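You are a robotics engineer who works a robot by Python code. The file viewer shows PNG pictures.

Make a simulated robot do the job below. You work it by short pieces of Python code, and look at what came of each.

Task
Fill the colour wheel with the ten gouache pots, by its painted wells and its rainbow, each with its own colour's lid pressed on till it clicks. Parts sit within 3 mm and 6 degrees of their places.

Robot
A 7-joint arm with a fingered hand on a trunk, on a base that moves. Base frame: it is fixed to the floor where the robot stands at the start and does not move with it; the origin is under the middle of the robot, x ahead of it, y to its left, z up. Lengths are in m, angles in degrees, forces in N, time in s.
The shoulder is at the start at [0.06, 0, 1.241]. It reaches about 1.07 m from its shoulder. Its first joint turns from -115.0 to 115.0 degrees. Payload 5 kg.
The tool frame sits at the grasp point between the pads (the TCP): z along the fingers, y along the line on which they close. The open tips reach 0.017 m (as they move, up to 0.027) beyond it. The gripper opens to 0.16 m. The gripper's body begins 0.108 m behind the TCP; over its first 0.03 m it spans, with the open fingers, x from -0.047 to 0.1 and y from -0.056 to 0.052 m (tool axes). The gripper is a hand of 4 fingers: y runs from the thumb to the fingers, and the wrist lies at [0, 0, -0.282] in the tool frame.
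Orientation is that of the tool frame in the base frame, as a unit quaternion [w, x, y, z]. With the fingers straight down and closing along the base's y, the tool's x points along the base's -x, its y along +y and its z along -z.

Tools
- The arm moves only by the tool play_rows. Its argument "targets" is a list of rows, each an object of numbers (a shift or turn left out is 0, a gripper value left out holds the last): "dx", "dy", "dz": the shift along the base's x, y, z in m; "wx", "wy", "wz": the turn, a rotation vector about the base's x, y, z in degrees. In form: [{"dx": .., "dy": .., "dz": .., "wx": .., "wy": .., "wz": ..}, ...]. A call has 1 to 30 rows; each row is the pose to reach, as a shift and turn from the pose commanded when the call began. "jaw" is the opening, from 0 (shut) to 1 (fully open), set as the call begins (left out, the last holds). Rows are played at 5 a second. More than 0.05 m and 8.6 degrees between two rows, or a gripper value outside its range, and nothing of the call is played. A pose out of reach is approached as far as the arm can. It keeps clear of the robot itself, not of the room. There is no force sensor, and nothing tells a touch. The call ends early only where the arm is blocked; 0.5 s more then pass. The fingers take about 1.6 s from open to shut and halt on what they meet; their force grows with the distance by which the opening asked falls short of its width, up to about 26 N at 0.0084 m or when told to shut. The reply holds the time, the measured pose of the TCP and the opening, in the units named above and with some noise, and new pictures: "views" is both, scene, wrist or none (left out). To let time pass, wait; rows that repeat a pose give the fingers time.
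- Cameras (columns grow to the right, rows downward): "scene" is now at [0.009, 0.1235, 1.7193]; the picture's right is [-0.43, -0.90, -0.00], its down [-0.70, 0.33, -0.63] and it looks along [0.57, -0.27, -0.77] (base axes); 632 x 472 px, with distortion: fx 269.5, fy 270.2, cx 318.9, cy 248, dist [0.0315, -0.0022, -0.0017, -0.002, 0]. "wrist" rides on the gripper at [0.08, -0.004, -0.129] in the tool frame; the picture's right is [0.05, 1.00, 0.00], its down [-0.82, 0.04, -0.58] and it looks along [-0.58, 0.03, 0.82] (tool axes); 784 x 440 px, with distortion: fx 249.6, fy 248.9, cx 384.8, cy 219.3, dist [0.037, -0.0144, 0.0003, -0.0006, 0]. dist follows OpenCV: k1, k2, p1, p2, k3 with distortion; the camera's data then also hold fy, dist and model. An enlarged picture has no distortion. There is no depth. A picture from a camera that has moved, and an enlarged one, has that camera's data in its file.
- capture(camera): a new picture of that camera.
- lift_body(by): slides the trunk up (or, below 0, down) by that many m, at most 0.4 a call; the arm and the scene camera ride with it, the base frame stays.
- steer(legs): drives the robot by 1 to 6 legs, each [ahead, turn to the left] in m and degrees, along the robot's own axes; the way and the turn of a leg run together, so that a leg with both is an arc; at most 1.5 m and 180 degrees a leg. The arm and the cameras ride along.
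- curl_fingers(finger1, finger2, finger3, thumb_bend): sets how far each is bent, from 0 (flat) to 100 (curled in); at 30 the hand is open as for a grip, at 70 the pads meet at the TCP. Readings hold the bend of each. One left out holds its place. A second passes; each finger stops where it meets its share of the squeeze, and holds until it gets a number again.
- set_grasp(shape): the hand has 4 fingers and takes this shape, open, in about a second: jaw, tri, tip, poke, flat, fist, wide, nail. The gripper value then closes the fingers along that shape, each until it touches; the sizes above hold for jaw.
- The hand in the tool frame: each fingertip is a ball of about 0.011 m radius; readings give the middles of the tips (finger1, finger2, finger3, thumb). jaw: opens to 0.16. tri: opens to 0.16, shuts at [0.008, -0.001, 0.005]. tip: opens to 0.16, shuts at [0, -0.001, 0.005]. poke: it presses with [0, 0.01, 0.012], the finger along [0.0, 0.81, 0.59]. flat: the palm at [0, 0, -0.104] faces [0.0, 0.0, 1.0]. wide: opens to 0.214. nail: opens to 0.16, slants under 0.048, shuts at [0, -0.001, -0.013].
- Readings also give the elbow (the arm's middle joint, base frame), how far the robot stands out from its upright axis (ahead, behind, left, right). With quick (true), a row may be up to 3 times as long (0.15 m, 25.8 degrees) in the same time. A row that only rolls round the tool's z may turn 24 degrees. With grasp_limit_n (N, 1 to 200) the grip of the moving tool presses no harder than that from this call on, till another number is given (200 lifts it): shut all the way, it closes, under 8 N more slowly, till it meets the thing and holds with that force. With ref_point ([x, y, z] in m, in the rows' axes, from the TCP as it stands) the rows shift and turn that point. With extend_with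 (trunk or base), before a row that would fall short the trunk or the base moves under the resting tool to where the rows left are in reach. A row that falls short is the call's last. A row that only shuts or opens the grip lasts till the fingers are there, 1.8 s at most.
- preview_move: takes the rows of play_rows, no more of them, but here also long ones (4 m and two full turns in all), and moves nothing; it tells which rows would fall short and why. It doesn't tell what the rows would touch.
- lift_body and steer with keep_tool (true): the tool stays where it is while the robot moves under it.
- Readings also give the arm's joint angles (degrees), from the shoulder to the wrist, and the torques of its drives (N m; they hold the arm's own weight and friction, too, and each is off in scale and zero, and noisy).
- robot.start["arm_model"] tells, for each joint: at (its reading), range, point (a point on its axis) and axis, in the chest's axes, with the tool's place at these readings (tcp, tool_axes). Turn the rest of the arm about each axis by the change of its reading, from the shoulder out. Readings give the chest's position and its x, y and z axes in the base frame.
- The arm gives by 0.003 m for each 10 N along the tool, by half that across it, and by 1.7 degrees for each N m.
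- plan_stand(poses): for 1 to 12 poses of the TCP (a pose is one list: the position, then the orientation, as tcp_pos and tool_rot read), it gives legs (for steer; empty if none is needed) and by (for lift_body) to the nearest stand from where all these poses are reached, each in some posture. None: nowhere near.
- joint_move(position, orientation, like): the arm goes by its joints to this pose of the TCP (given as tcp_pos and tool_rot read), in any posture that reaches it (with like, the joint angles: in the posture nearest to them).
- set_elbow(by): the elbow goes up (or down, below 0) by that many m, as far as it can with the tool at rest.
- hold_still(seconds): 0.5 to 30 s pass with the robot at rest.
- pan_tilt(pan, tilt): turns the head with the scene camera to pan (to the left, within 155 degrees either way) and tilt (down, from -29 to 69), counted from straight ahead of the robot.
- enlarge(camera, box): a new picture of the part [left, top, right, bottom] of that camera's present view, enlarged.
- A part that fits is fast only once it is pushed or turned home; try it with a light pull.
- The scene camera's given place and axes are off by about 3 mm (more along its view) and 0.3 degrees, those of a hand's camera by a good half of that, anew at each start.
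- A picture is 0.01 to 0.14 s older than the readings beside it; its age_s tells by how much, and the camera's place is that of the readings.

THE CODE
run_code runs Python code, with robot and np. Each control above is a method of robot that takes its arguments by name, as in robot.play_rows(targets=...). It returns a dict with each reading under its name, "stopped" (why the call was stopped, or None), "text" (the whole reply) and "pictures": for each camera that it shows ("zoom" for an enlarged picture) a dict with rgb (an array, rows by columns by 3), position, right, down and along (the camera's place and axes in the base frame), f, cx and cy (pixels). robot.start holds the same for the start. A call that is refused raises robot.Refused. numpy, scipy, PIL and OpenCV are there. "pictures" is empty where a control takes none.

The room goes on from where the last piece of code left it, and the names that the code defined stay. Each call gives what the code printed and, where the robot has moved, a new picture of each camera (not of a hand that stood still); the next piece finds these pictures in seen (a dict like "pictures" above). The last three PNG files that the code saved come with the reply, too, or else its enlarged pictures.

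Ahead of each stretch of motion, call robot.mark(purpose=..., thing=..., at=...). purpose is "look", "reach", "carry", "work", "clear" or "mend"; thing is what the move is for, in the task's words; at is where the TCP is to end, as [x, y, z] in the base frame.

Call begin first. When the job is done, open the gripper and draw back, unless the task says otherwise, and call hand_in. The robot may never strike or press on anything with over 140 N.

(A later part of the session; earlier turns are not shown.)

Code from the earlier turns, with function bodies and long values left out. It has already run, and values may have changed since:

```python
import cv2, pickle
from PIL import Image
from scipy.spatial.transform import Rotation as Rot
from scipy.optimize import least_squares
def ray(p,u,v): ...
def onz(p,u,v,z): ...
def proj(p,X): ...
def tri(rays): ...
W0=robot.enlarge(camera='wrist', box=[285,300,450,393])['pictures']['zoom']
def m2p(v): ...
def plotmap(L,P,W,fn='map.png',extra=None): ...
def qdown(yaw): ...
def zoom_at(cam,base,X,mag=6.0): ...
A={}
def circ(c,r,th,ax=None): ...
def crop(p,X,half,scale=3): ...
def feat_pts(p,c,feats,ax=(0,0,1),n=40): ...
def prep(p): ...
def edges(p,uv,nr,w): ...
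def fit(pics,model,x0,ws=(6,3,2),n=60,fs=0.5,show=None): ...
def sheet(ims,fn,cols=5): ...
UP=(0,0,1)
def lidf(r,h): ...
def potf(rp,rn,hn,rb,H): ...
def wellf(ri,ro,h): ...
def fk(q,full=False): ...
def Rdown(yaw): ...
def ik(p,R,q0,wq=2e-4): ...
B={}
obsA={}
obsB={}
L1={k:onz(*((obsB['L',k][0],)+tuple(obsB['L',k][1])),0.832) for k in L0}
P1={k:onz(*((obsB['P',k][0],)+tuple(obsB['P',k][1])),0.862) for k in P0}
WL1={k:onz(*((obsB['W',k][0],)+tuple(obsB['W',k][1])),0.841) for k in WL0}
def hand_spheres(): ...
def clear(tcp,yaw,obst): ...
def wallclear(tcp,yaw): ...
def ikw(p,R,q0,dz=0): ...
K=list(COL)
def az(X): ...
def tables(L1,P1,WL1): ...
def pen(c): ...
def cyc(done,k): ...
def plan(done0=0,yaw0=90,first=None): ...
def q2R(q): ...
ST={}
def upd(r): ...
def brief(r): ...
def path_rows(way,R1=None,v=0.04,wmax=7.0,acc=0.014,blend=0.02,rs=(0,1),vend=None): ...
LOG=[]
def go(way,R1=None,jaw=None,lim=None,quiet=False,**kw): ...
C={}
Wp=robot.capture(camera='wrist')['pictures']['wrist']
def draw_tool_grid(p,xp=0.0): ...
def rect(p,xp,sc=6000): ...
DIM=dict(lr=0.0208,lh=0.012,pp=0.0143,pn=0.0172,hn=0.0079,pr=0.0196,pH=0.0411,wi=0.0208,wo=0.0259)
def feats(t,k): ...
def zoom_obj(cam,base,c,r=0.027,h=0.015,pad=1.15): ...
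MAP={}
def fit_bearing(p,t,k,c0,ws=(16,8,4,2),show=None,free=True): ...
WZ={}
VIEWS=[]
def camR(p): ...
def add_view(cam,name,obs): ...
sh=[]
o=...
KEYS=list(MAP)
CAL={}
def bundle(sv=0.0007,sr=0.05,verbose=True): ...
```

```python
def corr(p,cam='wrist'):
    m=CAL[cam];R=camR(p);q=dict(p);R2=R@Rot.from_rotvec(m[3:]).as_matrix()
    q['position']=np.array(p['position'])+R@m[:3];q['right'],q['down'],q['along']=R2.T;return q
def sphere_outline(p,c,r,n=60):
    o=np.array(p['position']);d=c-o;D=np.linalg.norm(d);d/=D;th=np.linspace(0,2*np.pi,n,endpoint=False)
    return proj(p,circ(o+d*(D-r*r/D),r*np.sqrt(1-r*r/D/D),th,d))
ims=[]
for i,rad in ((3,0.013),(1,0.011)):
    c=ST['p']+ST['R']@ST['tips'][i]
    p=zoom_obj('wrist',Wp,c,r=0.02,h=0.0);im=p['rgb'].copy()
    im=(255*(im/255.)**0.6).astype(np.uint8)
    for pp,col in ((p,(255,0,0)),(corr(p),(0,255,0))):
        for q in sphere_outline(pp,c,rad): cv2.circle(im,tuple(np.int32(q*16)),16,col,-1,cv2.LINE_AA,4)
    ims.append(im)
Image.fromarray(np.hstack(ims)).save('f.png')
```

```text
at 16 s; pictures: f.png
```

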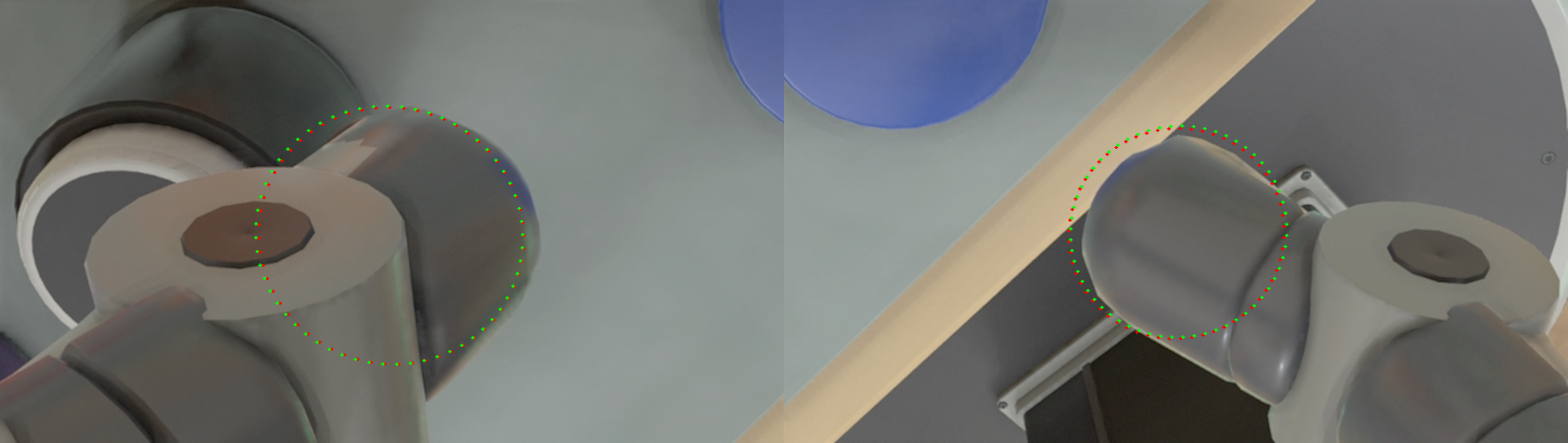

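```python
CT=np.array([0.080,-0.004,-0.129])
RCT=np.mean([q2R(robot.start['tool_rot']).T@camR(robot.start['pictures']['wrist']),ST['R'].T@camR(Wp)],0);U,_,Vt=np.linalg.svd(RCT);RCT=U@Vt
NOISE=[]
def sense(pr=True):
    p=robot.capture(camera='wrist')['pictures']['wrist'];R=camR(p)@RCT.T
    ST['W']=p;ST['tR']=R;ST['tp']=np.array(p['position'])-R@CT
    NOISE.append((ST['cp'].copy(),ST['cR'].copy(),ST['p'].copy(),ST['R'].copy(),ST['tp'].copy(),R.copy()))
    if pr: print('tool by camera',ST['tp'].round(4),'cmd-it',((ST['cp']-ST['tp'])*1000).round(1),Rot.from_matrix(ST['cR']@R.T).as_rotvec(degrees=True).round(2),'read-it',((ST['p']-ST['tp'])*1000).round(1))
    return p
def survey(keys,name=None,show=None,ws=(8,4),minf=0.6):
    o={};Wc=corr(ST['W'])
    for key in keys:
        t,k=key;p=zoom_obj('wrist',Wc,MAP[key],r=0.027 if t!='W' else 0.03,h=0.012)
        pc=corr(p);x,e,f=fit_bearing(pc,t,k,MAP[key],ws=ws,show=show)
        print(key,'f',round(p['f']),'diff',((x-MAP[key])*1000).round(1),round(e,2),round(f,2))
        if f>=minf and e<0.7: o[key]=(p,np.array(p['position'])+camR(p)@(camR(pc).T@(x-pc['position'])))
    if name and o: add_view('wrist',name,o)
    return o
sense()
bias=ST['cp']-ST['tp']
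tgt=np.r_[MAP['L','blue'][:2],0.862]-Rdown(130)@[0,-0.0005,0]
robot.mark(purpose='reach',thing='blue lid',at=[float(tgt[0]),float(tgt[1]),0.845])
go([tgt+bias]);sense()
sh=[];survey([('L','blue'),('P','orange'),('P','yellow'),('L','white'),('P','blue')],'w2',sh);sheet(sh,'f.png')
```

```text
tool by camera [ 0.5307 -0.5532  0.9087] cmd-it [-0.4 -2.5  1.3] [-0.1   0.03  0.13] read-it [ 1.7 -0.1  0.3]
t 17.6 tcp [0.5238, -0.5606, 0.8609] cmd-meas [-0.8 -1.8  2.4] rot [-0.1   0.05 -0.31] w 0.0543 tips [0.0003, 0.0373, 0.0066] [-0.0002, -0.0404, 0.0038] q [53.0, 16.3, 27.6, 133.2, -23.4, 38.4, 113.0] stop None
tool by camera [ 0.5225 -0.5612  0.8618] cmd-it [ 0.5 -1.3  1.5] [-0.22  0.04 -0.28] read-it [ 1.3  0.6 -0.9]
('L', 'blue') f 1235 diff [-0.1 -0.9 -0.2] 0.26 0.93
('P', 'orange') f 788 diff [-0.2 -1.6  1.3] 0.13 0.72
('P', 'yellow') f 908 diff [-0.8 -2.4  1.6] 0.14 0.85
numpy/_core/fromnumeric.py:3860: RuntimeWarning: Mean of empty slice.
  return _methods._mean(a, axis=axis, dtype=dtype,
numpy/_core/_methods.py:144: RuntimeWarning: invalid value encountered in scalar divide
  ret = ret.dtype.type(ret / rcount)
code8:57: RuntimeWarning: Mean of empty slice.
  return x,float(np.median(np.abs(r))),float((np.abs(r)<1).mean())
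('L', 'white') f 1119 diff [-115.  -201.4  151.5] nan nan
('P', 'blue') f 1435 diff [-1.  -4.2  1.9] 0.09 0.94
at 18 s; pictures: scene, wrist, f.png
```

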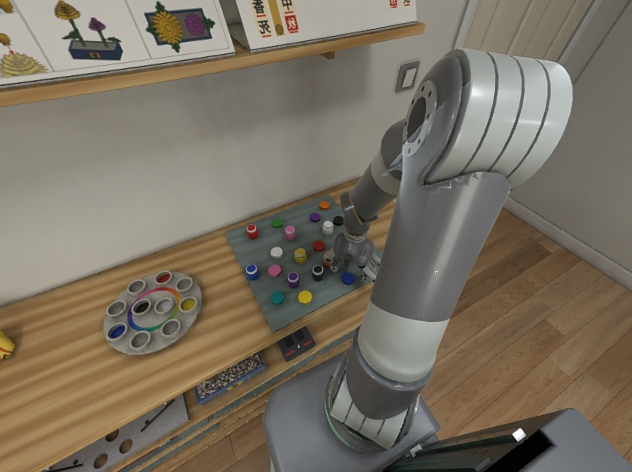

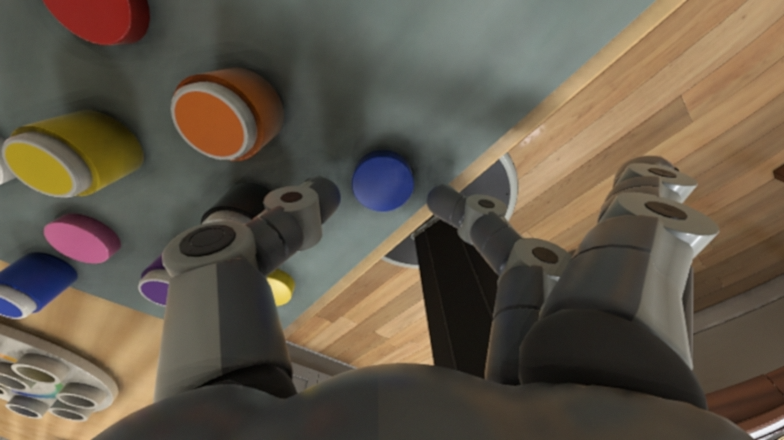

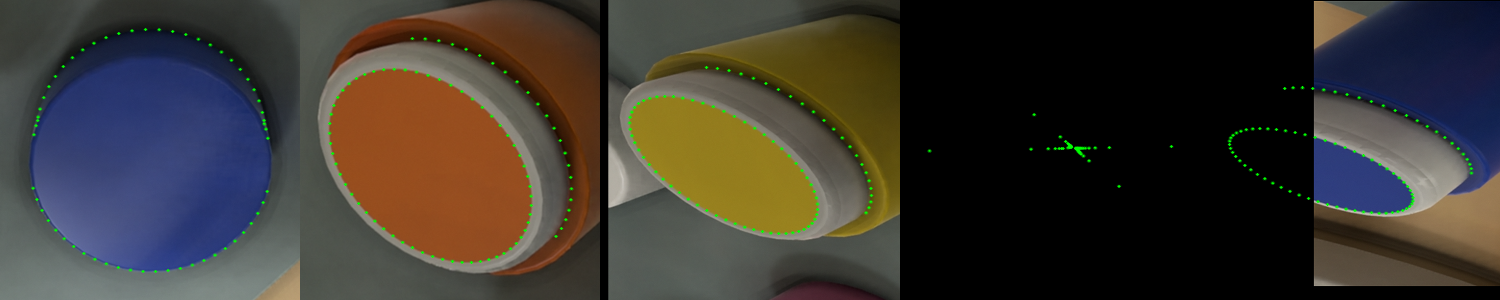

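```python
bundle()
Wc=corr(ST['W'])
pY=corr(zoom_obj('wrist',Wc,MAP['P','yellow'],r=0.022,h=0.044,pad=1.05));pO=corr(zoom_obj('wrist',Wc,MAP['P','orange'],r=0.022,h=0.044,pad=1.05));pK=corr(zoom_obj('wrist',Wc,MAP['L','pink'],r=0.022,h=0.013,pad=1.05))
def profile_view(p,c,zr=(-0.046,0.004),rr=0.026,sc=12000):
    v=np.array(p['position'])-c;e1=np.r_[v[:2],0];e1/=np.linalg.norm(e1);e2=np.cross(UP,e1)
    ss,zz=np.meshgrid(np.arange(-rr,rr,1/sc),np.arange(zr[1],zr[0],-1/sc))
    X=c+np.outer(ss.ravel(),e2)+np.outer(zz.ravel(),UP);uv=proj(p,X).reshape(*ss.shape,2).astype(np.float32)
    return cv2.remap(p['rgb'],uv[...,0],uv[...,1],cv2.INTER_CUBIC)
g=lambda im:(255*(im/255.)**0.7).astype(np.uint8)
Image.fromarray(g(np.vstack([np.hstack([pY['rgb'],pO['rgb']]),np.hstack([pK['rgb'],zoom_obj('wrist',Wc,MAP['P','blue'],r=0.022,h=0.044)['rgb']])]))).save('a.png')
```

```text
z [0.8389 0.8693 0.8489] sd [0.0021 0.0021 0.0021] scale [-0.0044  0.008  -0.    ] [0.0026 0.0025 0.02  ] xy sd [0.001 0.001]
scene [ 2.2 -1.1 -1.1] [-0.05  0.32  0.14] sd [1.3 1.6 2.1] [0.06 0.08 0.09]
wrist [-0.8 -0.1  1.1] [-0.08  0.17  0.14] sd [0.8 1.3 1.8] [0.05 0.07 0.09]
w1 7 rms 0.31 max 0.7 [ 0.1 -0.5  0.3] [-0.02  0.01 -0.02]
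w0 7 rms 0.47 max 1.2 [-0.   0.  -0.1] [-0.04 -0.02  0.03]
s0 30 rms 0.37 max 1.7 [-0.1  0.  -0.4] [-0.01 -0.   -0.01]
s1 22 rms 0.4 max 1.1 [ 0.3 -0.4  0.1] [0.02 0.01 0.01]
s2 23 rms 0.38 max 1.0 [-0.2  0.3  0.3] [-0.01 -0.   -0.01]
w2 4 rms 0.26 max 0.5 [-0.   0.6 -0.2] [-0.02  0.02 -0.02]
at 18 s; pictures: a.png
```

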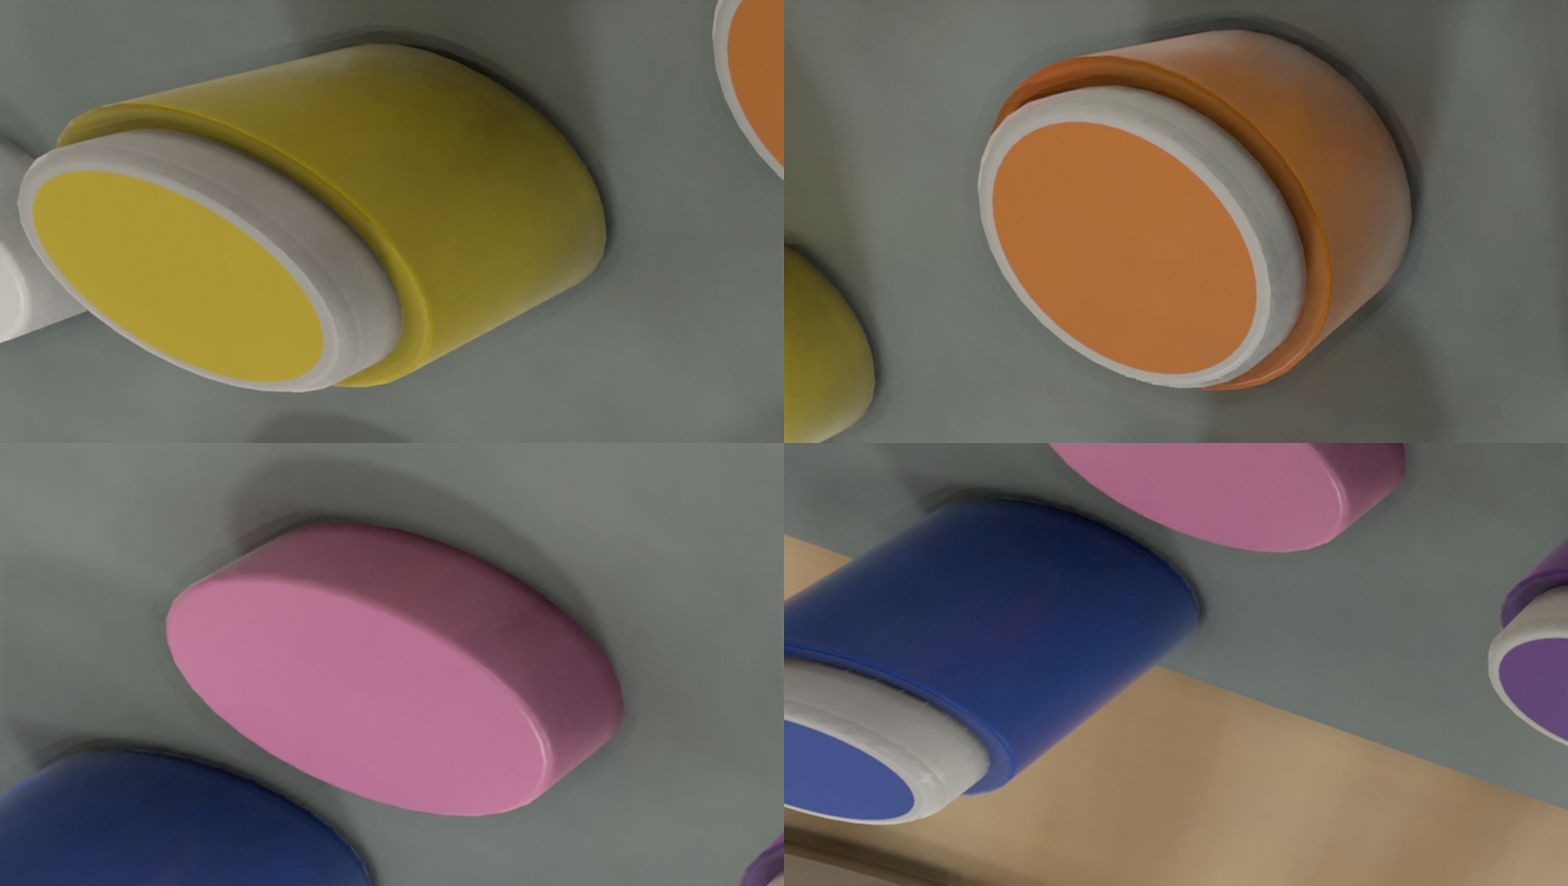

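```python
sh=[]
for p,k in ((pY,'yellow'),(pO,'orange')):
    z=MAP['P',k][2]
    x,e,f=fit([p],lambda x,i:((x[0],x[1],z),[('arc',0,x[2],0,354)],UP),[*MAP['P',k][:2],0.0144],ws=(10,4,2));c=np.r_[x[:2],z];print(k,x.round(5),e,f)
    for nm,fe,x0 in (('body',lambda y:[('side',-0.013,-0.037,y[0],10)],[0.02]),('bottom',lambda y:[('arc',-y[1],y[0],-80,80)],[0.0196,0.0415]),('neckbase',lambda y:[('arc',-y[1],y[0],-85,85)],[0.0168,0.008]),('necktop',lambda y:[('arc',-y[1],y[0],115,245)],[0.016,0.001]),('shoulder',lambda y:[('arc',-y[1],y[0],-120,-95),('arc',-y[1],y[0],95,120)],[0.0198,0.0085])):
        y,e,f=fit([p],lambda y,i:(c,fe(y),UP),x0,ws=(10,5,3),n=90,show=sh);print('  ',nm,y.round(5),round(e,2),round(f,2))
x,e,f=fit([pK],lambda x,i:((x[0],x[1],MAP['L','pink'][2]),[('arc',0,x[2],100,260),('arc',-x[3],x[4],-80,80),('side',-0.002,-0.010,x[4],5)],UP),[*MAP['L','pink'][:2],0.0207,0.012,0.0208],ws=(8,4,2),n=90);print(x.round(5),e,f)
sheet(sh,'f.png')
```

```text
yellow [ 0.66811 -0.45916  0.01448] 0.045700499357773816 1.0
   body [0.02002] 0.12 1.0
   bottom [0.01984 0.04065] 0.49 0.82
   neckbase [0.01693 0.00823] 0.28 0.88
   necktop [1.45e-02 1.00e-05] 0.05 1.0
   shoulder [0.01996 0.00817] 0.28 1.0
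orange [ 0.61337 -0.54045  0.01446] 0.05877170657605764 1.0
   body [0.02002] 0.37 1.0
   bottom [0.01995 0.04026] 0.16 0.97
   neckbase [0.01697 0.0081 ] 0.24 0.93
   necktop [0.01446 0.     ] 0.07 1.0
   shoulder [0.02009 0.00864] 0.52 0.75
[ 0.66176 -0.3608   0.02069  0.01182  0.02102] 0.15453107871483807 1.0
at 18 s; pictures: f.png
```

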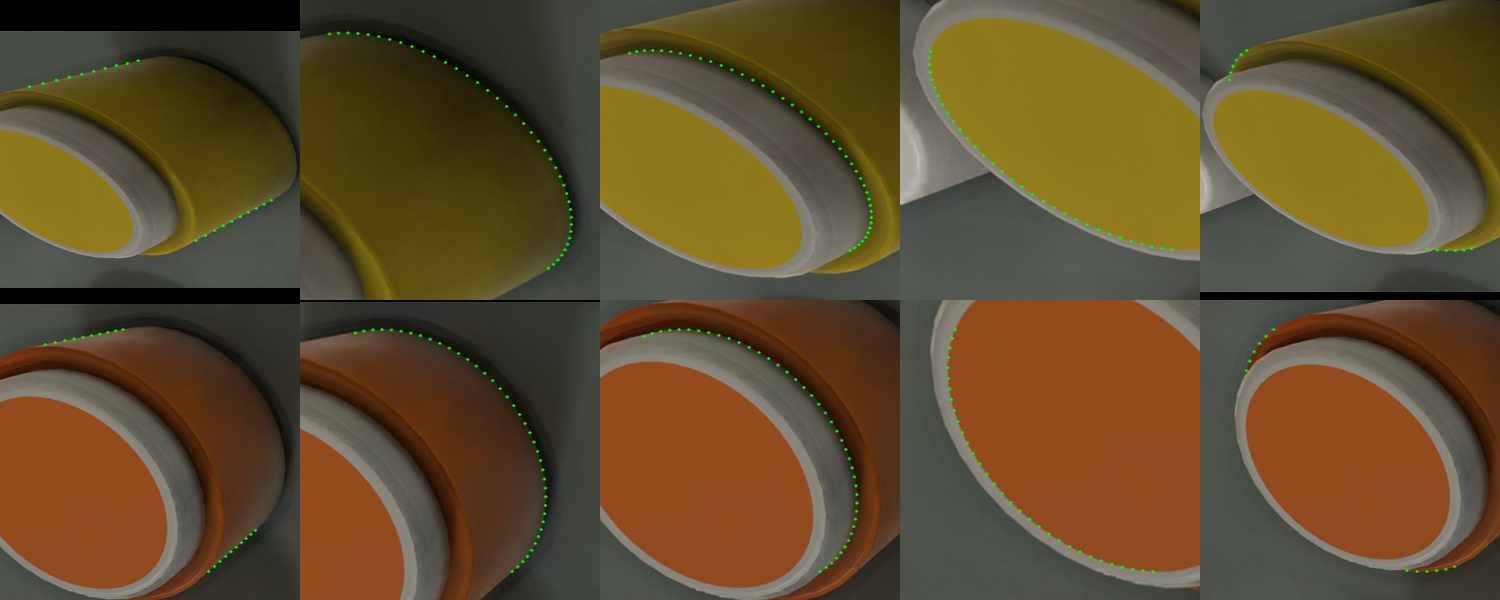

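```python
DIM.update(pp=0.01447,pn=0.017,hn=0.0082,pr=0.02,pH=0.0405,wi=0.021,wo=0.026)
LIDF=[('arc',0,0.0207,100,260),('arc',-0.0118,0.021,-80,80),('side',-0.002,-0.010,0.021,3)]
def feats(t,k):
    d=DIM
    if t=='L': return LIDF
    if t=='W': return [('arc',0,d['wi'],0,354),('arc',0,d['wo'],100,260)]
    if k=='white': return [('arc',-0.001,0.0163,120,240),('arc',-d['pH'],0.0199,-80,80),('side',-0.012,-0.037,d['pr'],8)]
    return [('arc',0,d['pp'],0,354)]
o=survey([('L','blue')]);Wc=corr(ST['W'])
p,xr=o['L','blue'];lid=Wc['position']+camR(Wc)@(camR(p).T@(xr-p['position']));print(lid)
ZM=0.827
want=np.r_[lid[:2],ZM+0.0176]-Rdown(130)@[0,-0.0005,0]
go([ST['cp']+want-ST['tp']],vend=(0.006,0.005));sense();print(ST['r']['joint torques'],LOG[-2]['joint torques'],ST['r']['fingertips'])
sh=[];survey([('L','blue'),('P','orange'),('P','yellow')],None,sh);sheet(sh,'f.png')
Image.fromarray(g(robot.enlarge(camera='wrist',box=[285,150,485,262])['pictures']['zoom']['rgb'])).save('a.png')
Image.fromarray(g(robot.enlarge(camera='scene',box=[300,240,405,319])['pictures']['zoom']['rgb'])).save('b.png')
```

```text
('L', 'blue') f 1227 diff [-0.3 -0.2 -0.5] 0.29 0.95
[ 0.52365483 -0.56006101  0.83841458]
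t 18.5 tcp [0.5243, -0.5602, 0.8466] cmd-meas [-0.5 -1.5 -0.5] rot [-0.1   0.05 -0.2 ] w 0.0543 tips [0.0003, 0.0373, 0.0066] [-0.0002, -0.0404, 0.0038] q [51.3, 18.5, 26.1, 133.5, -24.7, 35.6, 115.8] stop None
tool by camera [ 0.5243 -0.5599  0.845 ] cmd-it [-0.5 -1.8  1.2] [-0.24  0.07 -0.21] read-it [-0.  -0.3  1.6]
[1.09, -13.47, 1.07, -9.43, -0.39, -0.11, 0.05] [0.68, -13.76, 1.42, -10.57, -0.27, -0.06, -0.01] [[0.03, 0.1243, -0.0147], [0.0003, 0.0373, 0.0066], [-0.0306, 0.1253, -0.015], [-0.0002, -0.0404, 0.0038]]
('L', 'blue') f 1164 diff [ 0.7  0.5 -1.5] 0.27 0.91
('P', 'orange') f 704 diff [ 1.2  0.3 -1.2] 0.04 1.0
('P', 'yellow') f 847 diff [ 1.2  0.2 -0.8] 0.03 1.0
at 19 s; pictures: scene, wrist, f.png, a.png, b.png
```

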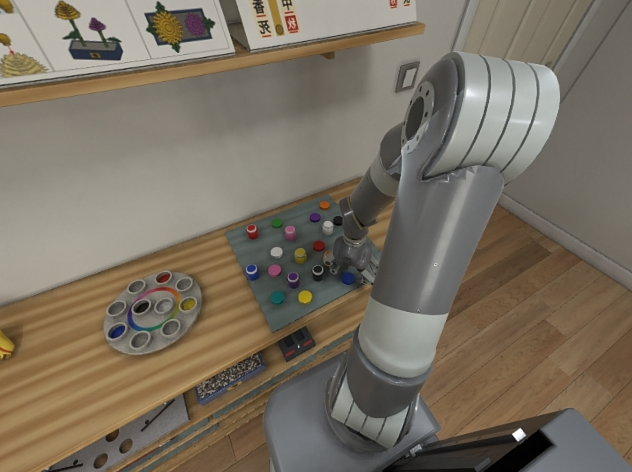

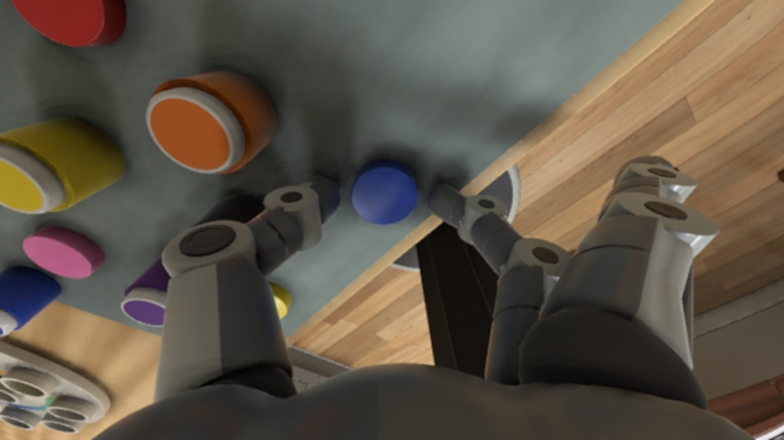

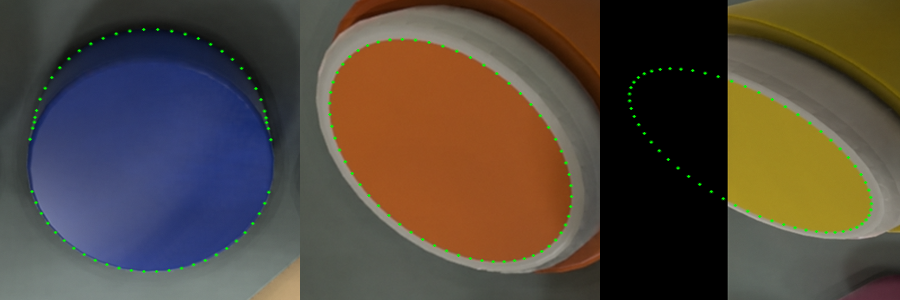

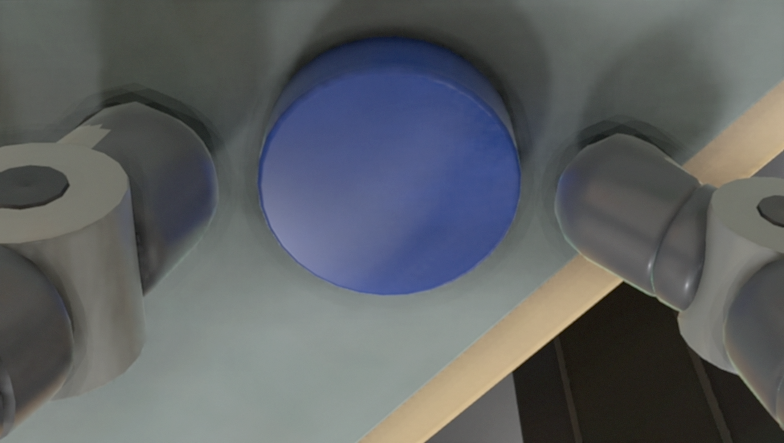

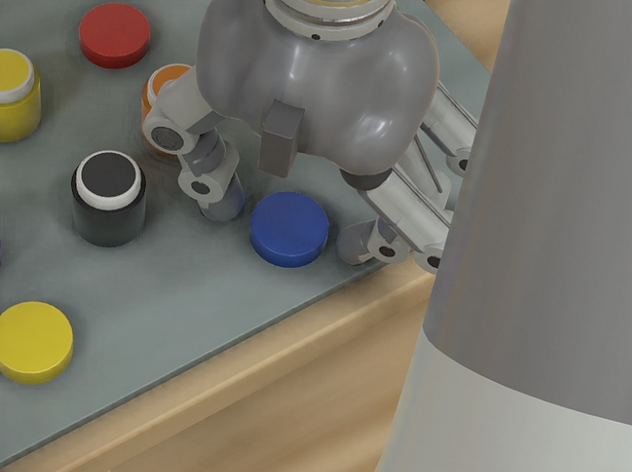

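```python
def grip(jaw,lim=None):
    a=dict(targets=[{}],jaw=float(jaw))
    if lim is not None: a['grasp_limit_n']=lim
    r=robot.play_rows(**a);upd(r);LOG.append(r);brief(r);return r
go([ST['cp']+[0,0,-0.0018]]);sense();print(ST['r']['joint torques'])
survey([('L','blue'),('P','orange'),('P','yellow')])
grip(0);sense();print(ST['r']['joint torques'],ST['r']['bend'])
sh=[];survey([('L','blue'),('P','orange'),('P','yellow')],None,sh,ws=(16,8,4));sheet(sh,'f.png')
Image.fromarray(g(robot.enlarge(camera='wrist',box=[285,150,485,262])['pictures']['zoom']['rgb'])).save('a.png')
Image.fromarray(g(robot.enlarge(camera='scene',box=[300,240,405,319])['pictures']['zoom']['rgb'])).save('b.png')
```

```text
t 19.2 tcp [0.524, -0.5605, 0.8467] cmd-meas [-0.2 -1.2 -2.4] rot [ 0.   0.  -0.2] w 0.0533 tips [0.0001, 0.0362, 0.0058] [-0.0002, -0.0404, 0.0038] q [51.0, 18.5, 25.9, 133.4, -25.0, 35.7, 116.1] stop None
tool by camera [ 0.5233 -0.5607  0.8468] cmd-it [ 0.5 -0.9 -2.5] [-0.02 -0.1  -0.2 ] read-it [ 0.7  0.2 -0.1]
[1.04, -12.09, 1.16, -8.34, -0.23, -0.29, -0.01]
('L', 'blue') f 1166 diff [-0.1 -0.1  0.2] 0.28 0.91
('P', 'orange') f 711 diff [ 0.5 -0.2  0.4] 0.04 1.0
('P', 'yellow') f 850 diff [ 0.5 -0.2  0.7] 0.03 1.0
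t 19.9 tcp [0.5249, -0.5596, 0.8463] cmd-meas [-1.1 -2.1 -2. ] rot [-0.06  0.15 -0.35] w 0.0441 tips [0.0, 0.0329, 0.0063] [0.0002, -0.0358, 0.0037] q [51.4, 18.5, 26.1, 133.5, -24.5, 35.5, 115.6] stop None
tool by camera [ 0.5237 -0.5608  0.8462] cmd-it [ 0.1 -0.8 -1.9] [-0.16  0.26 -0.33] read-it [1.2 1.2 0.1]
[2.26, -11.06, 0.81, -7.11, -0.42, 0.15, 0.0] [1.0, 59.0, 1.0, 59.0]
('L', 'blue') f 1164 diff [-0.6 -0.4 -0.7] 0.28 0.95
('P', 'orange') f 711 diff [-0.2 -0.4 -0.3] 0.06 1.0
('P', 'yellow') f 853 diff [-0.1 -0.1 -0.2] 0.03 1.0
at 20 s; pictures: scene, wrist, f.png, a.png, b.png
```

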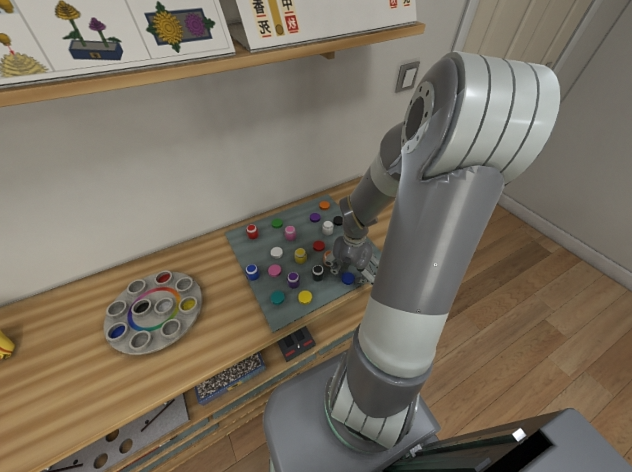

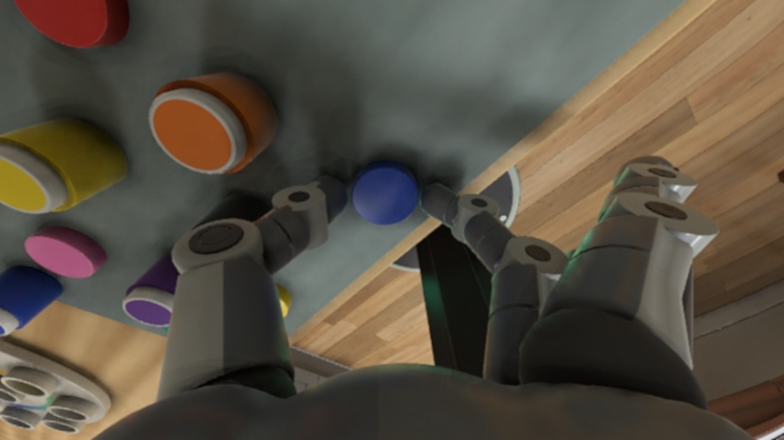

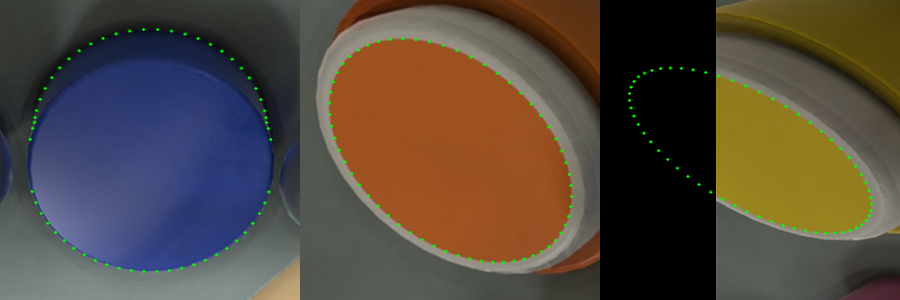

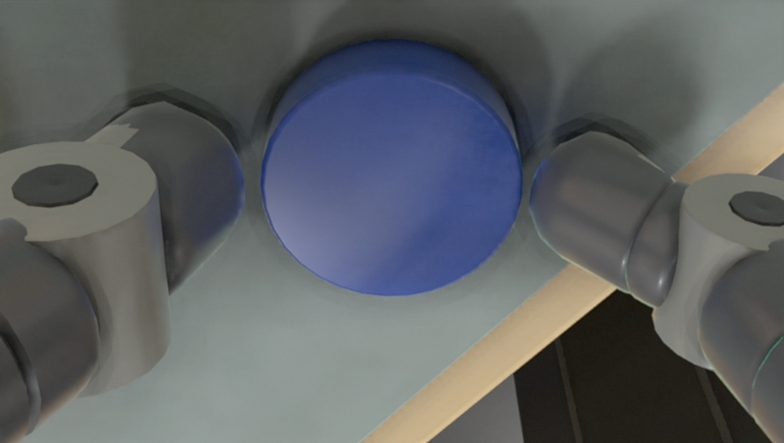

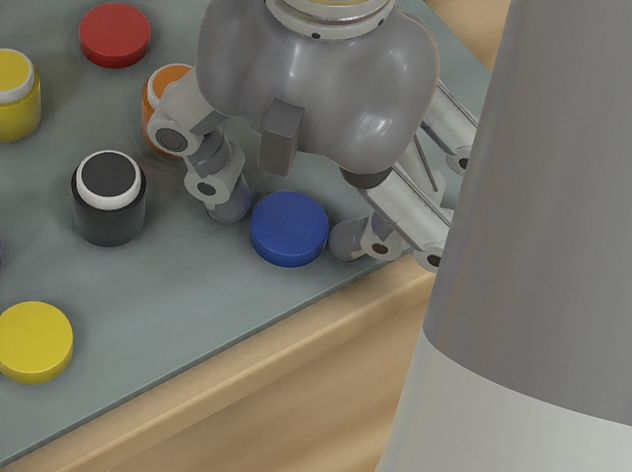

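```python
r=robot.play_rows(targets=[{'dz':0.003},{'dz':0.003},{'dz':0.003}]);upd(r);ST['cp']=ST['cp']+[0,0,0.003];LOG.append(r);brief(r)
sense();print(ST['r']['joint torques'],ST['r']['bend'])
sh=[];survey([('L','blue'),('P','orange'),('P','yellow')],None,sh,ws=(16,8,4))
Image.fromarray(g(robot.enlarge(camera='wrist',box=[285,150,485,262])['pictures']['zoom']['rgb'])).save('a.png')
Image.fromarray(g(robot.enlarge(camera='scene',box=[300,240,405,319])['pictures']['zoom']['rgb'])).save('b.png')
```

```text
t 21.0 tcp [0.5237, -0.5623, 0.8521] cmd-meas [ 0.1  0.6 -4.8] rot [-0.17  0.46 -0.31] w 0.0322 tips [0.0002, 0.0213, 0.0038] [0.0008, -0.0228, 0.0011] q [52.2, 17.7, 26.6, 133.5, -23.8, 36.1, 114.4] stop None
tool by camera [ 0.524  -0.562   0.8518] cmd-it [-0.2  0.3 -4.4] [-0.29  0.45 -0.26] read-it [-0.3 -0.3  0.3]
[0.02, -8.68, 1.31, -5.74, -0.05, -0.29, 0.04] [13.0, 65.0, 13.0, 62.0]
('L', 'blue') f 1198 diff [ 0.7  3.  -0.5] 0.86 0.61
('P', 'orange') f 750 diff [ 1.6 -0.4 -0.4] 0.04 1.0
('P', 'yellow') f 882 diff [ 1.7 -0.3 -0.1] 0.04 1.0
at 21 s; pictures: scene, wrist, a.png, b.png
```

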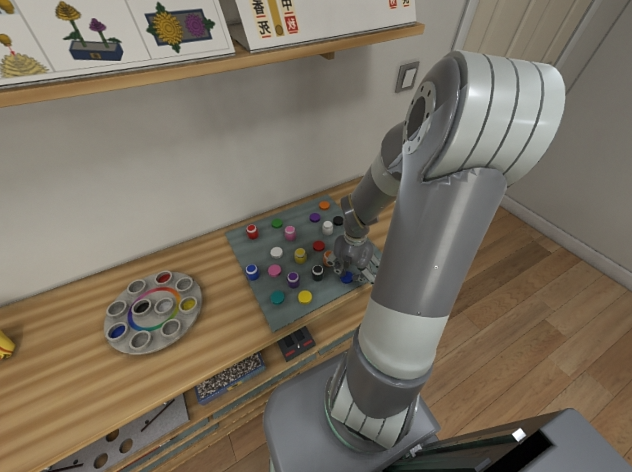

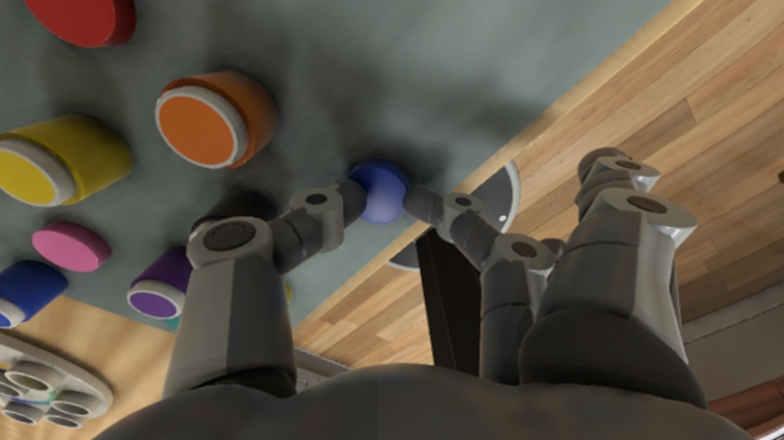

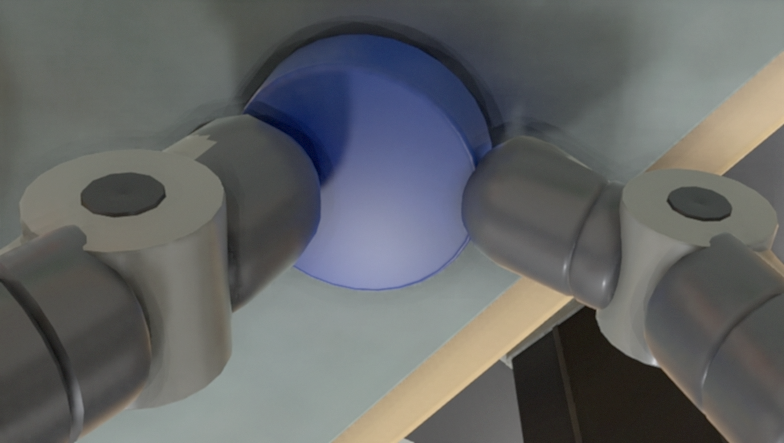

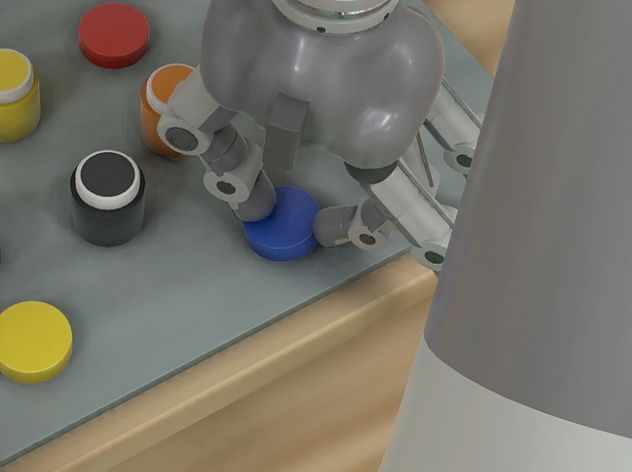

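```python
print(ST['r']['fingertips'])
robot.mark(purpose='mend',thing='blue lid',at=[0.523,-0.557,0.905])
go([[0.5232,-0.5585,0.906]],jaw=0.33)
r=robot.set_grasp(shape='nail');upd(r);print(r['text'])
sense()
sh=[];survey([('L','blue'),('P','orange'),('P','yellow'),('L','white'),('L','pink'),('P','blue')],None,sh,ws=(24,12,6,4));sheet(sh,'f.png',6)
```

```text
[[0.0298, 0.1121, -0.0047], [0.0002, 0.0213, 0.0038], [-0.0302, 0.1124, -0.0057], [0.0008, -0.0228, 0.0011]]
t 22.4 tcp [0.5244, -0.5567, 0.9045] cmd-meas [-1.2 -1.8  1.5] rot [-0.1   0.05 -0.31] w 0.0513 tips [0.0001, 0.0357, 0.0057] [0.0003, -0.0391, 0.004] q [54.0, 10.0, 28.7, 132.1, -19.3, 45.7, 106.0] stop None
time_s: 23.3
tcp_pos: [0.5242, -0.5566, 0.9046]
tool_rot: [-0.001, 0.907, -0.42, -0.001]
gripper_width: 0.16
shape: nail
bend: [1.0, 31.0, 1.0, 31.0]
fingertips: [[0.03, 0.125, -0.0146], [-0.0004, 0.088, 0.0069], [-0.0304, 0.1249, -0.0149], [0.0, -0.0902, 0.005]]
joint angles: [54.0, 10.0, 28.7, 132.1, -19.2, 45.7, 105.9]
joint torques: [1.58, -12.21, 1.01, -12.9, -0.23, -0.09, 0.04]
elbow: [0.2662, -0.4459, 1.4666]
trunk travel left (down, up): [-0.7, 0.29]
robot x, y, heading: [0.1288, -0.3731, -2.1]
stands out: [0.484, 0.302, 0.345, 0.345]
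chest position: [0.1328, -0.3729, 1.0894]
chest axes: [[0.9994, -0.0336, 0.0], [0.0336, 0.9994, 0.0], [0.0, 0.0, 1.0]]
head pan, tilt: [-25.5, 50.6]
tool by camera [ 0.5238 -0.5571  0.9039] cmd-it [-0.6 -1.4  2.1] [-0.28  0.04 -0.22] read-it [0.4 0.5 0.7]
('L', 'blue') f 1403 diff [ 0.3  5.1 -1.2] 0.29 0.97
('P', 'orange') f 962 diff [ 1.3  0.3 -1.1] 0.04 1.0
('P', 'yellow') f 1090 diff [ 1.3  0.3 -0.7] 0.05 1.0
('L', 'white') f 1229 diff [ 1.7  0.8 -0.8] 0.19 0.96
('L', 'pink') f 1518 diff [ 1.6  1.  -0.9] 0.16 1.0
('P', 'blue') f 1458 diff [ 1.7  1.2 -0.6] 0.03 1.0
at 23 s; pictures: scene, wrist, f.png
```

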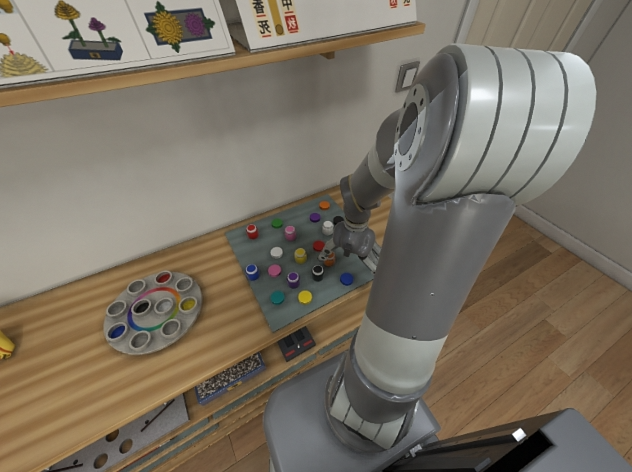

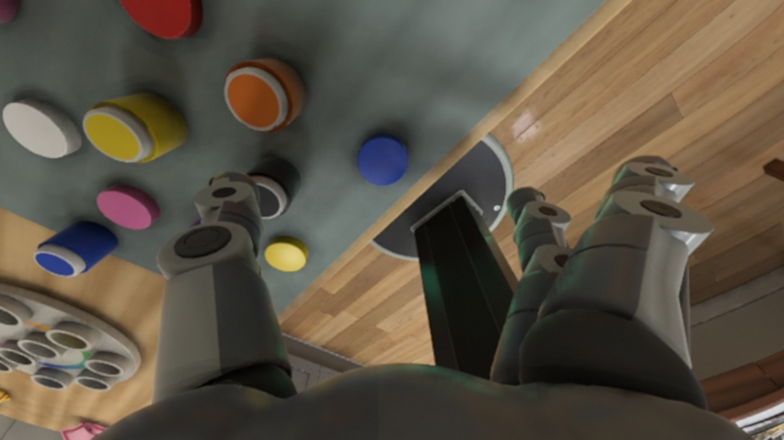

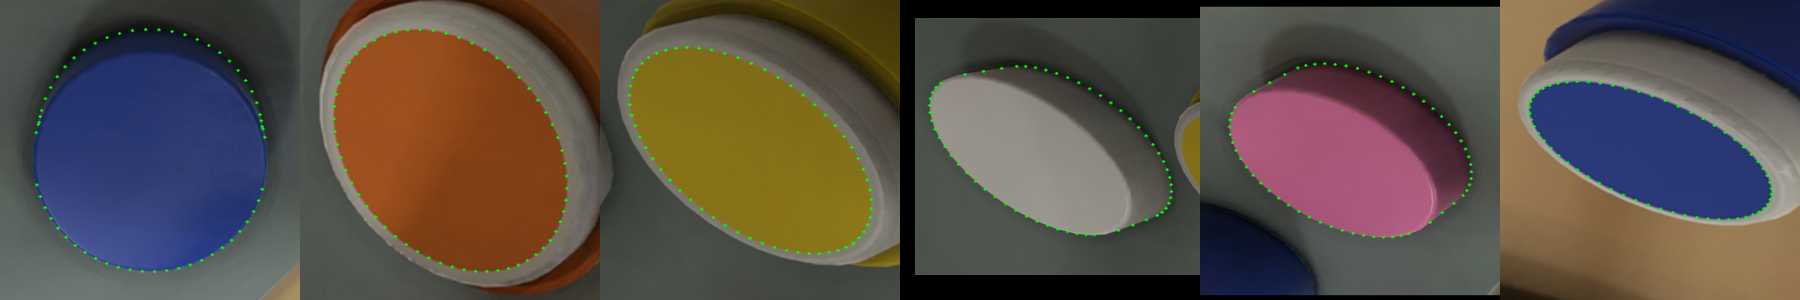

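```python
def forget(key):
    for v in VIEWS: v['obs'].pop(key,None)
forget(('L','blue'))
MAP['L','blue']=MAP['L','blue']+[-0.0011,0.0046,0]
o=survey([('L','blue'),('P','orange'),('P','yellow'),('L','white'),('L','pink'),('P','blue')],'w3')
BIAS=np.array([0.0003,-0.0014,0.0013])
tgt=np.r_[MAP['L','blue'][:2],0.865]
robot.mark(purpose='reach',thing='blue lid',at=[float(tgt[0]),float(tgt[1]),0.835])
r=go([tgt+BIAS],jaw=0.30,v=0.008);sense();print(r['fingertips'],r['bend'])
survey([('L','blue'),('P','orange'),('P','yellow')])
Zf=robot.enlarge(camera='wrist',box=[220,130,560,321])['pictures']['zoom']
ST['p']=ST['tp'];ST['R']=ST['tR']
Image.fromarray(g(rect(Zf,0.0))).save('c.png')
Image.fromarray(g(robot.enlarge(camera='wrist',box=[285,150,485,262])['pictures']['zoom']['rgb'])).save('a.png')
Image.fromarray(g(robot.enlarge(camera='scene',box=[300,230,405,309])['pictures']['zoom']['rgb'])).save('b.png')
```

```text
('L', 'blue') f 1433 diff [ 1.3  0.6 -1.6] 0.27 0.93
('P', 'orange') f 962 diff [ 1.3  0.3 -1.1] 0.03 1.0
('P', 'yellow') f 1090 diff [ 1.3  0.3 -0.7] 0.04 1.0
('L', 'white') f 1229 diff [ 1.7  0.8 -0.8] 0.21 0.98
('L', 'pink') f 1518 diff [ 1.6  1.  -0.9] 0.12 1.0
('P', 'blue') f 1458 diff [ 1.7  1.2 -0.6] 0.03 1.0
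t 25.0 tcp [0.5234, -0.5555, 0.8643] cmd-meas [-0.3 -1.2  2. ] rot [-0.15 -0.06 -0.31] w 0.07 tips [0.0002, 0.0358, -0.008] [-0.0005, -0.0564, 0.0043] q [53.1, 15.7, 28.4, 133.5, -23.2, 38.7, 113.4] stop None
tool by camera [ 0.523  -0.5568  0.8648] cmd-it [0.1 0.1 1.5] [-0.22 -0.04 -0.2 ] read-it [ 0.4  1.3 -0.5]
[[0.03, 0.125, -0.0146], [0.0002, 0.0358, -0.008], [-0.0304, 0.1249, -0.0149], [-0.0005, -0.0564, 0.0043]] [1.0, 60.0, 1.0, 48.0]
('L', 'blue') f 1251 diff [ 0.6 -0.6 -0.5] 0.23 0.97
('P', 'orange') f 777 diff [ 0.6 -0.7 -0.6] 0.04 1.0
('P', 'yellow') f 897 diff [ 0.8 -0.7 -0.4] 0.03 1.0
at 26 s; pictures: scene, wrist, c.png, a.png, b.png
```

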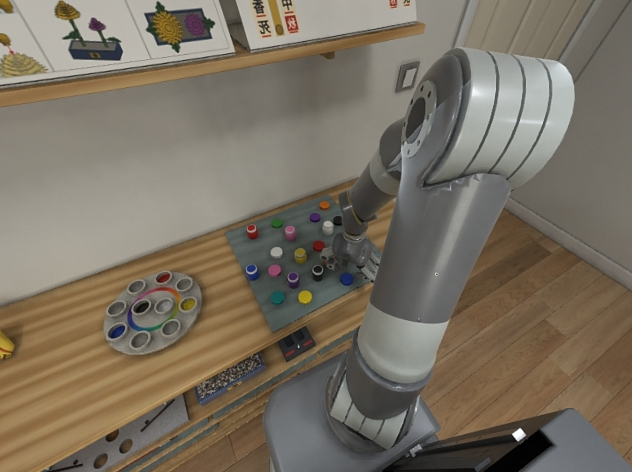

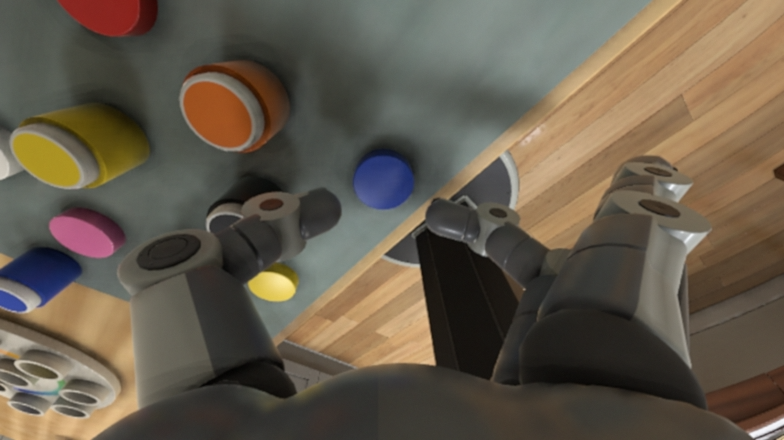

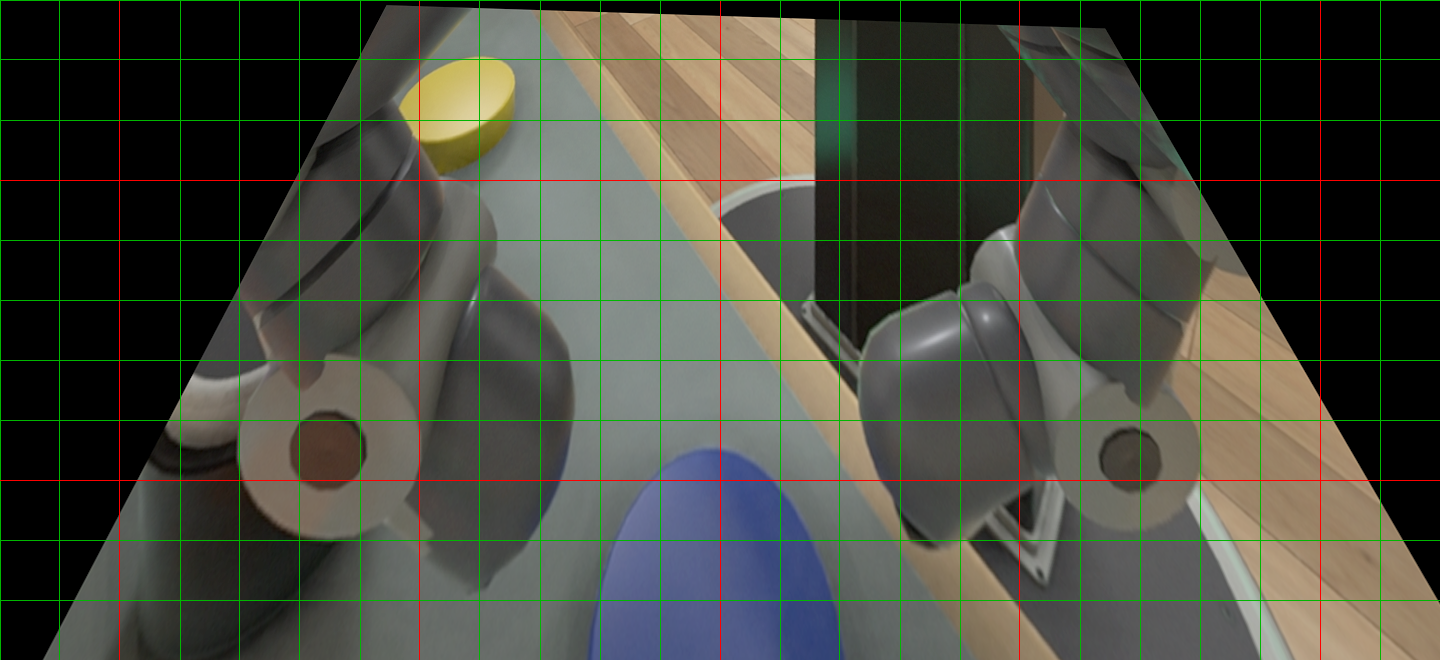

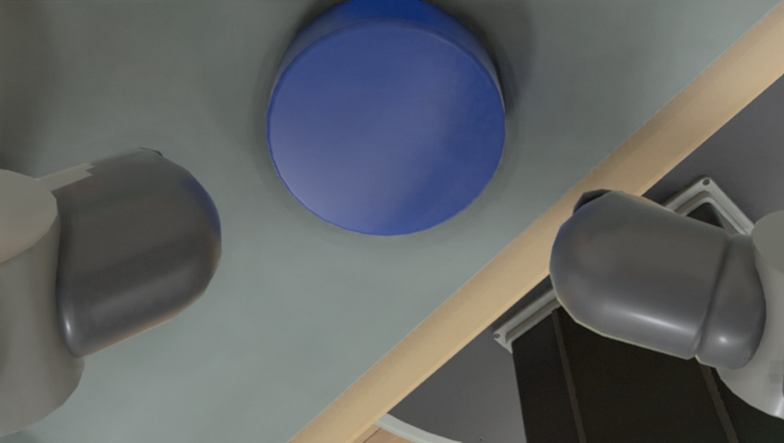

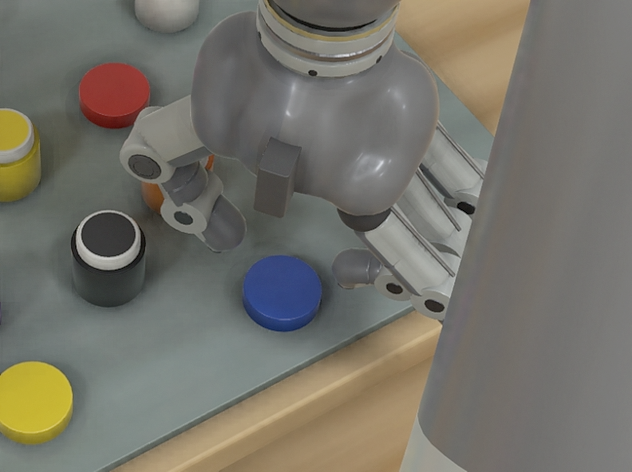

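```python
pv=robot.preview_move(targets=[{}]);print(pv['text']);print(pv.keys())
sense()
zs=robot.enlarge(camera='scene',box=[300,230,405,309])['pictures']['zoom']
Image.fromarray(g(cv2.resize(zs['rgb'][150:350,130:450],None,fx=4,fy=4,interpolation=cv2.INTER_CUBIC))).save('b.png')
z1=robot.enlarge(camera='wrist',box=[255,170,385,243])['pictures']['zoom'];z2=robot.enlarge(camera='wrist',box=[400,175,530,248])['pictures']['zoom']
Image.fromarray((255*(np.hstack([z1['rgb'],z2['rgb']])/255.)**0.5).astype(np.uint8)).save('a.png')
```

```text
every row is in reach
fingertips at the last pose, as now bent (base frame): [[0.447, -0.659, 0.88], [0.498, -0.576, 0.878], [0.408, -0.613, 0.881], [0.551, -0.531, 0.876]]
dict_keys(['stopped', 'text', 'every row is in reach', 'fingertips at the last pose, as now bent (base frame)', 'pictures'])
tool by camera [ 0.523  -0.5568  0.8648] cmd-it [0.1 0.1 1.5] [-0.22 -0.04 -0.2 ] read-it [-0. -0.  0.]
at 26 s; pictures: scene, wrist, b.png, a.png
```

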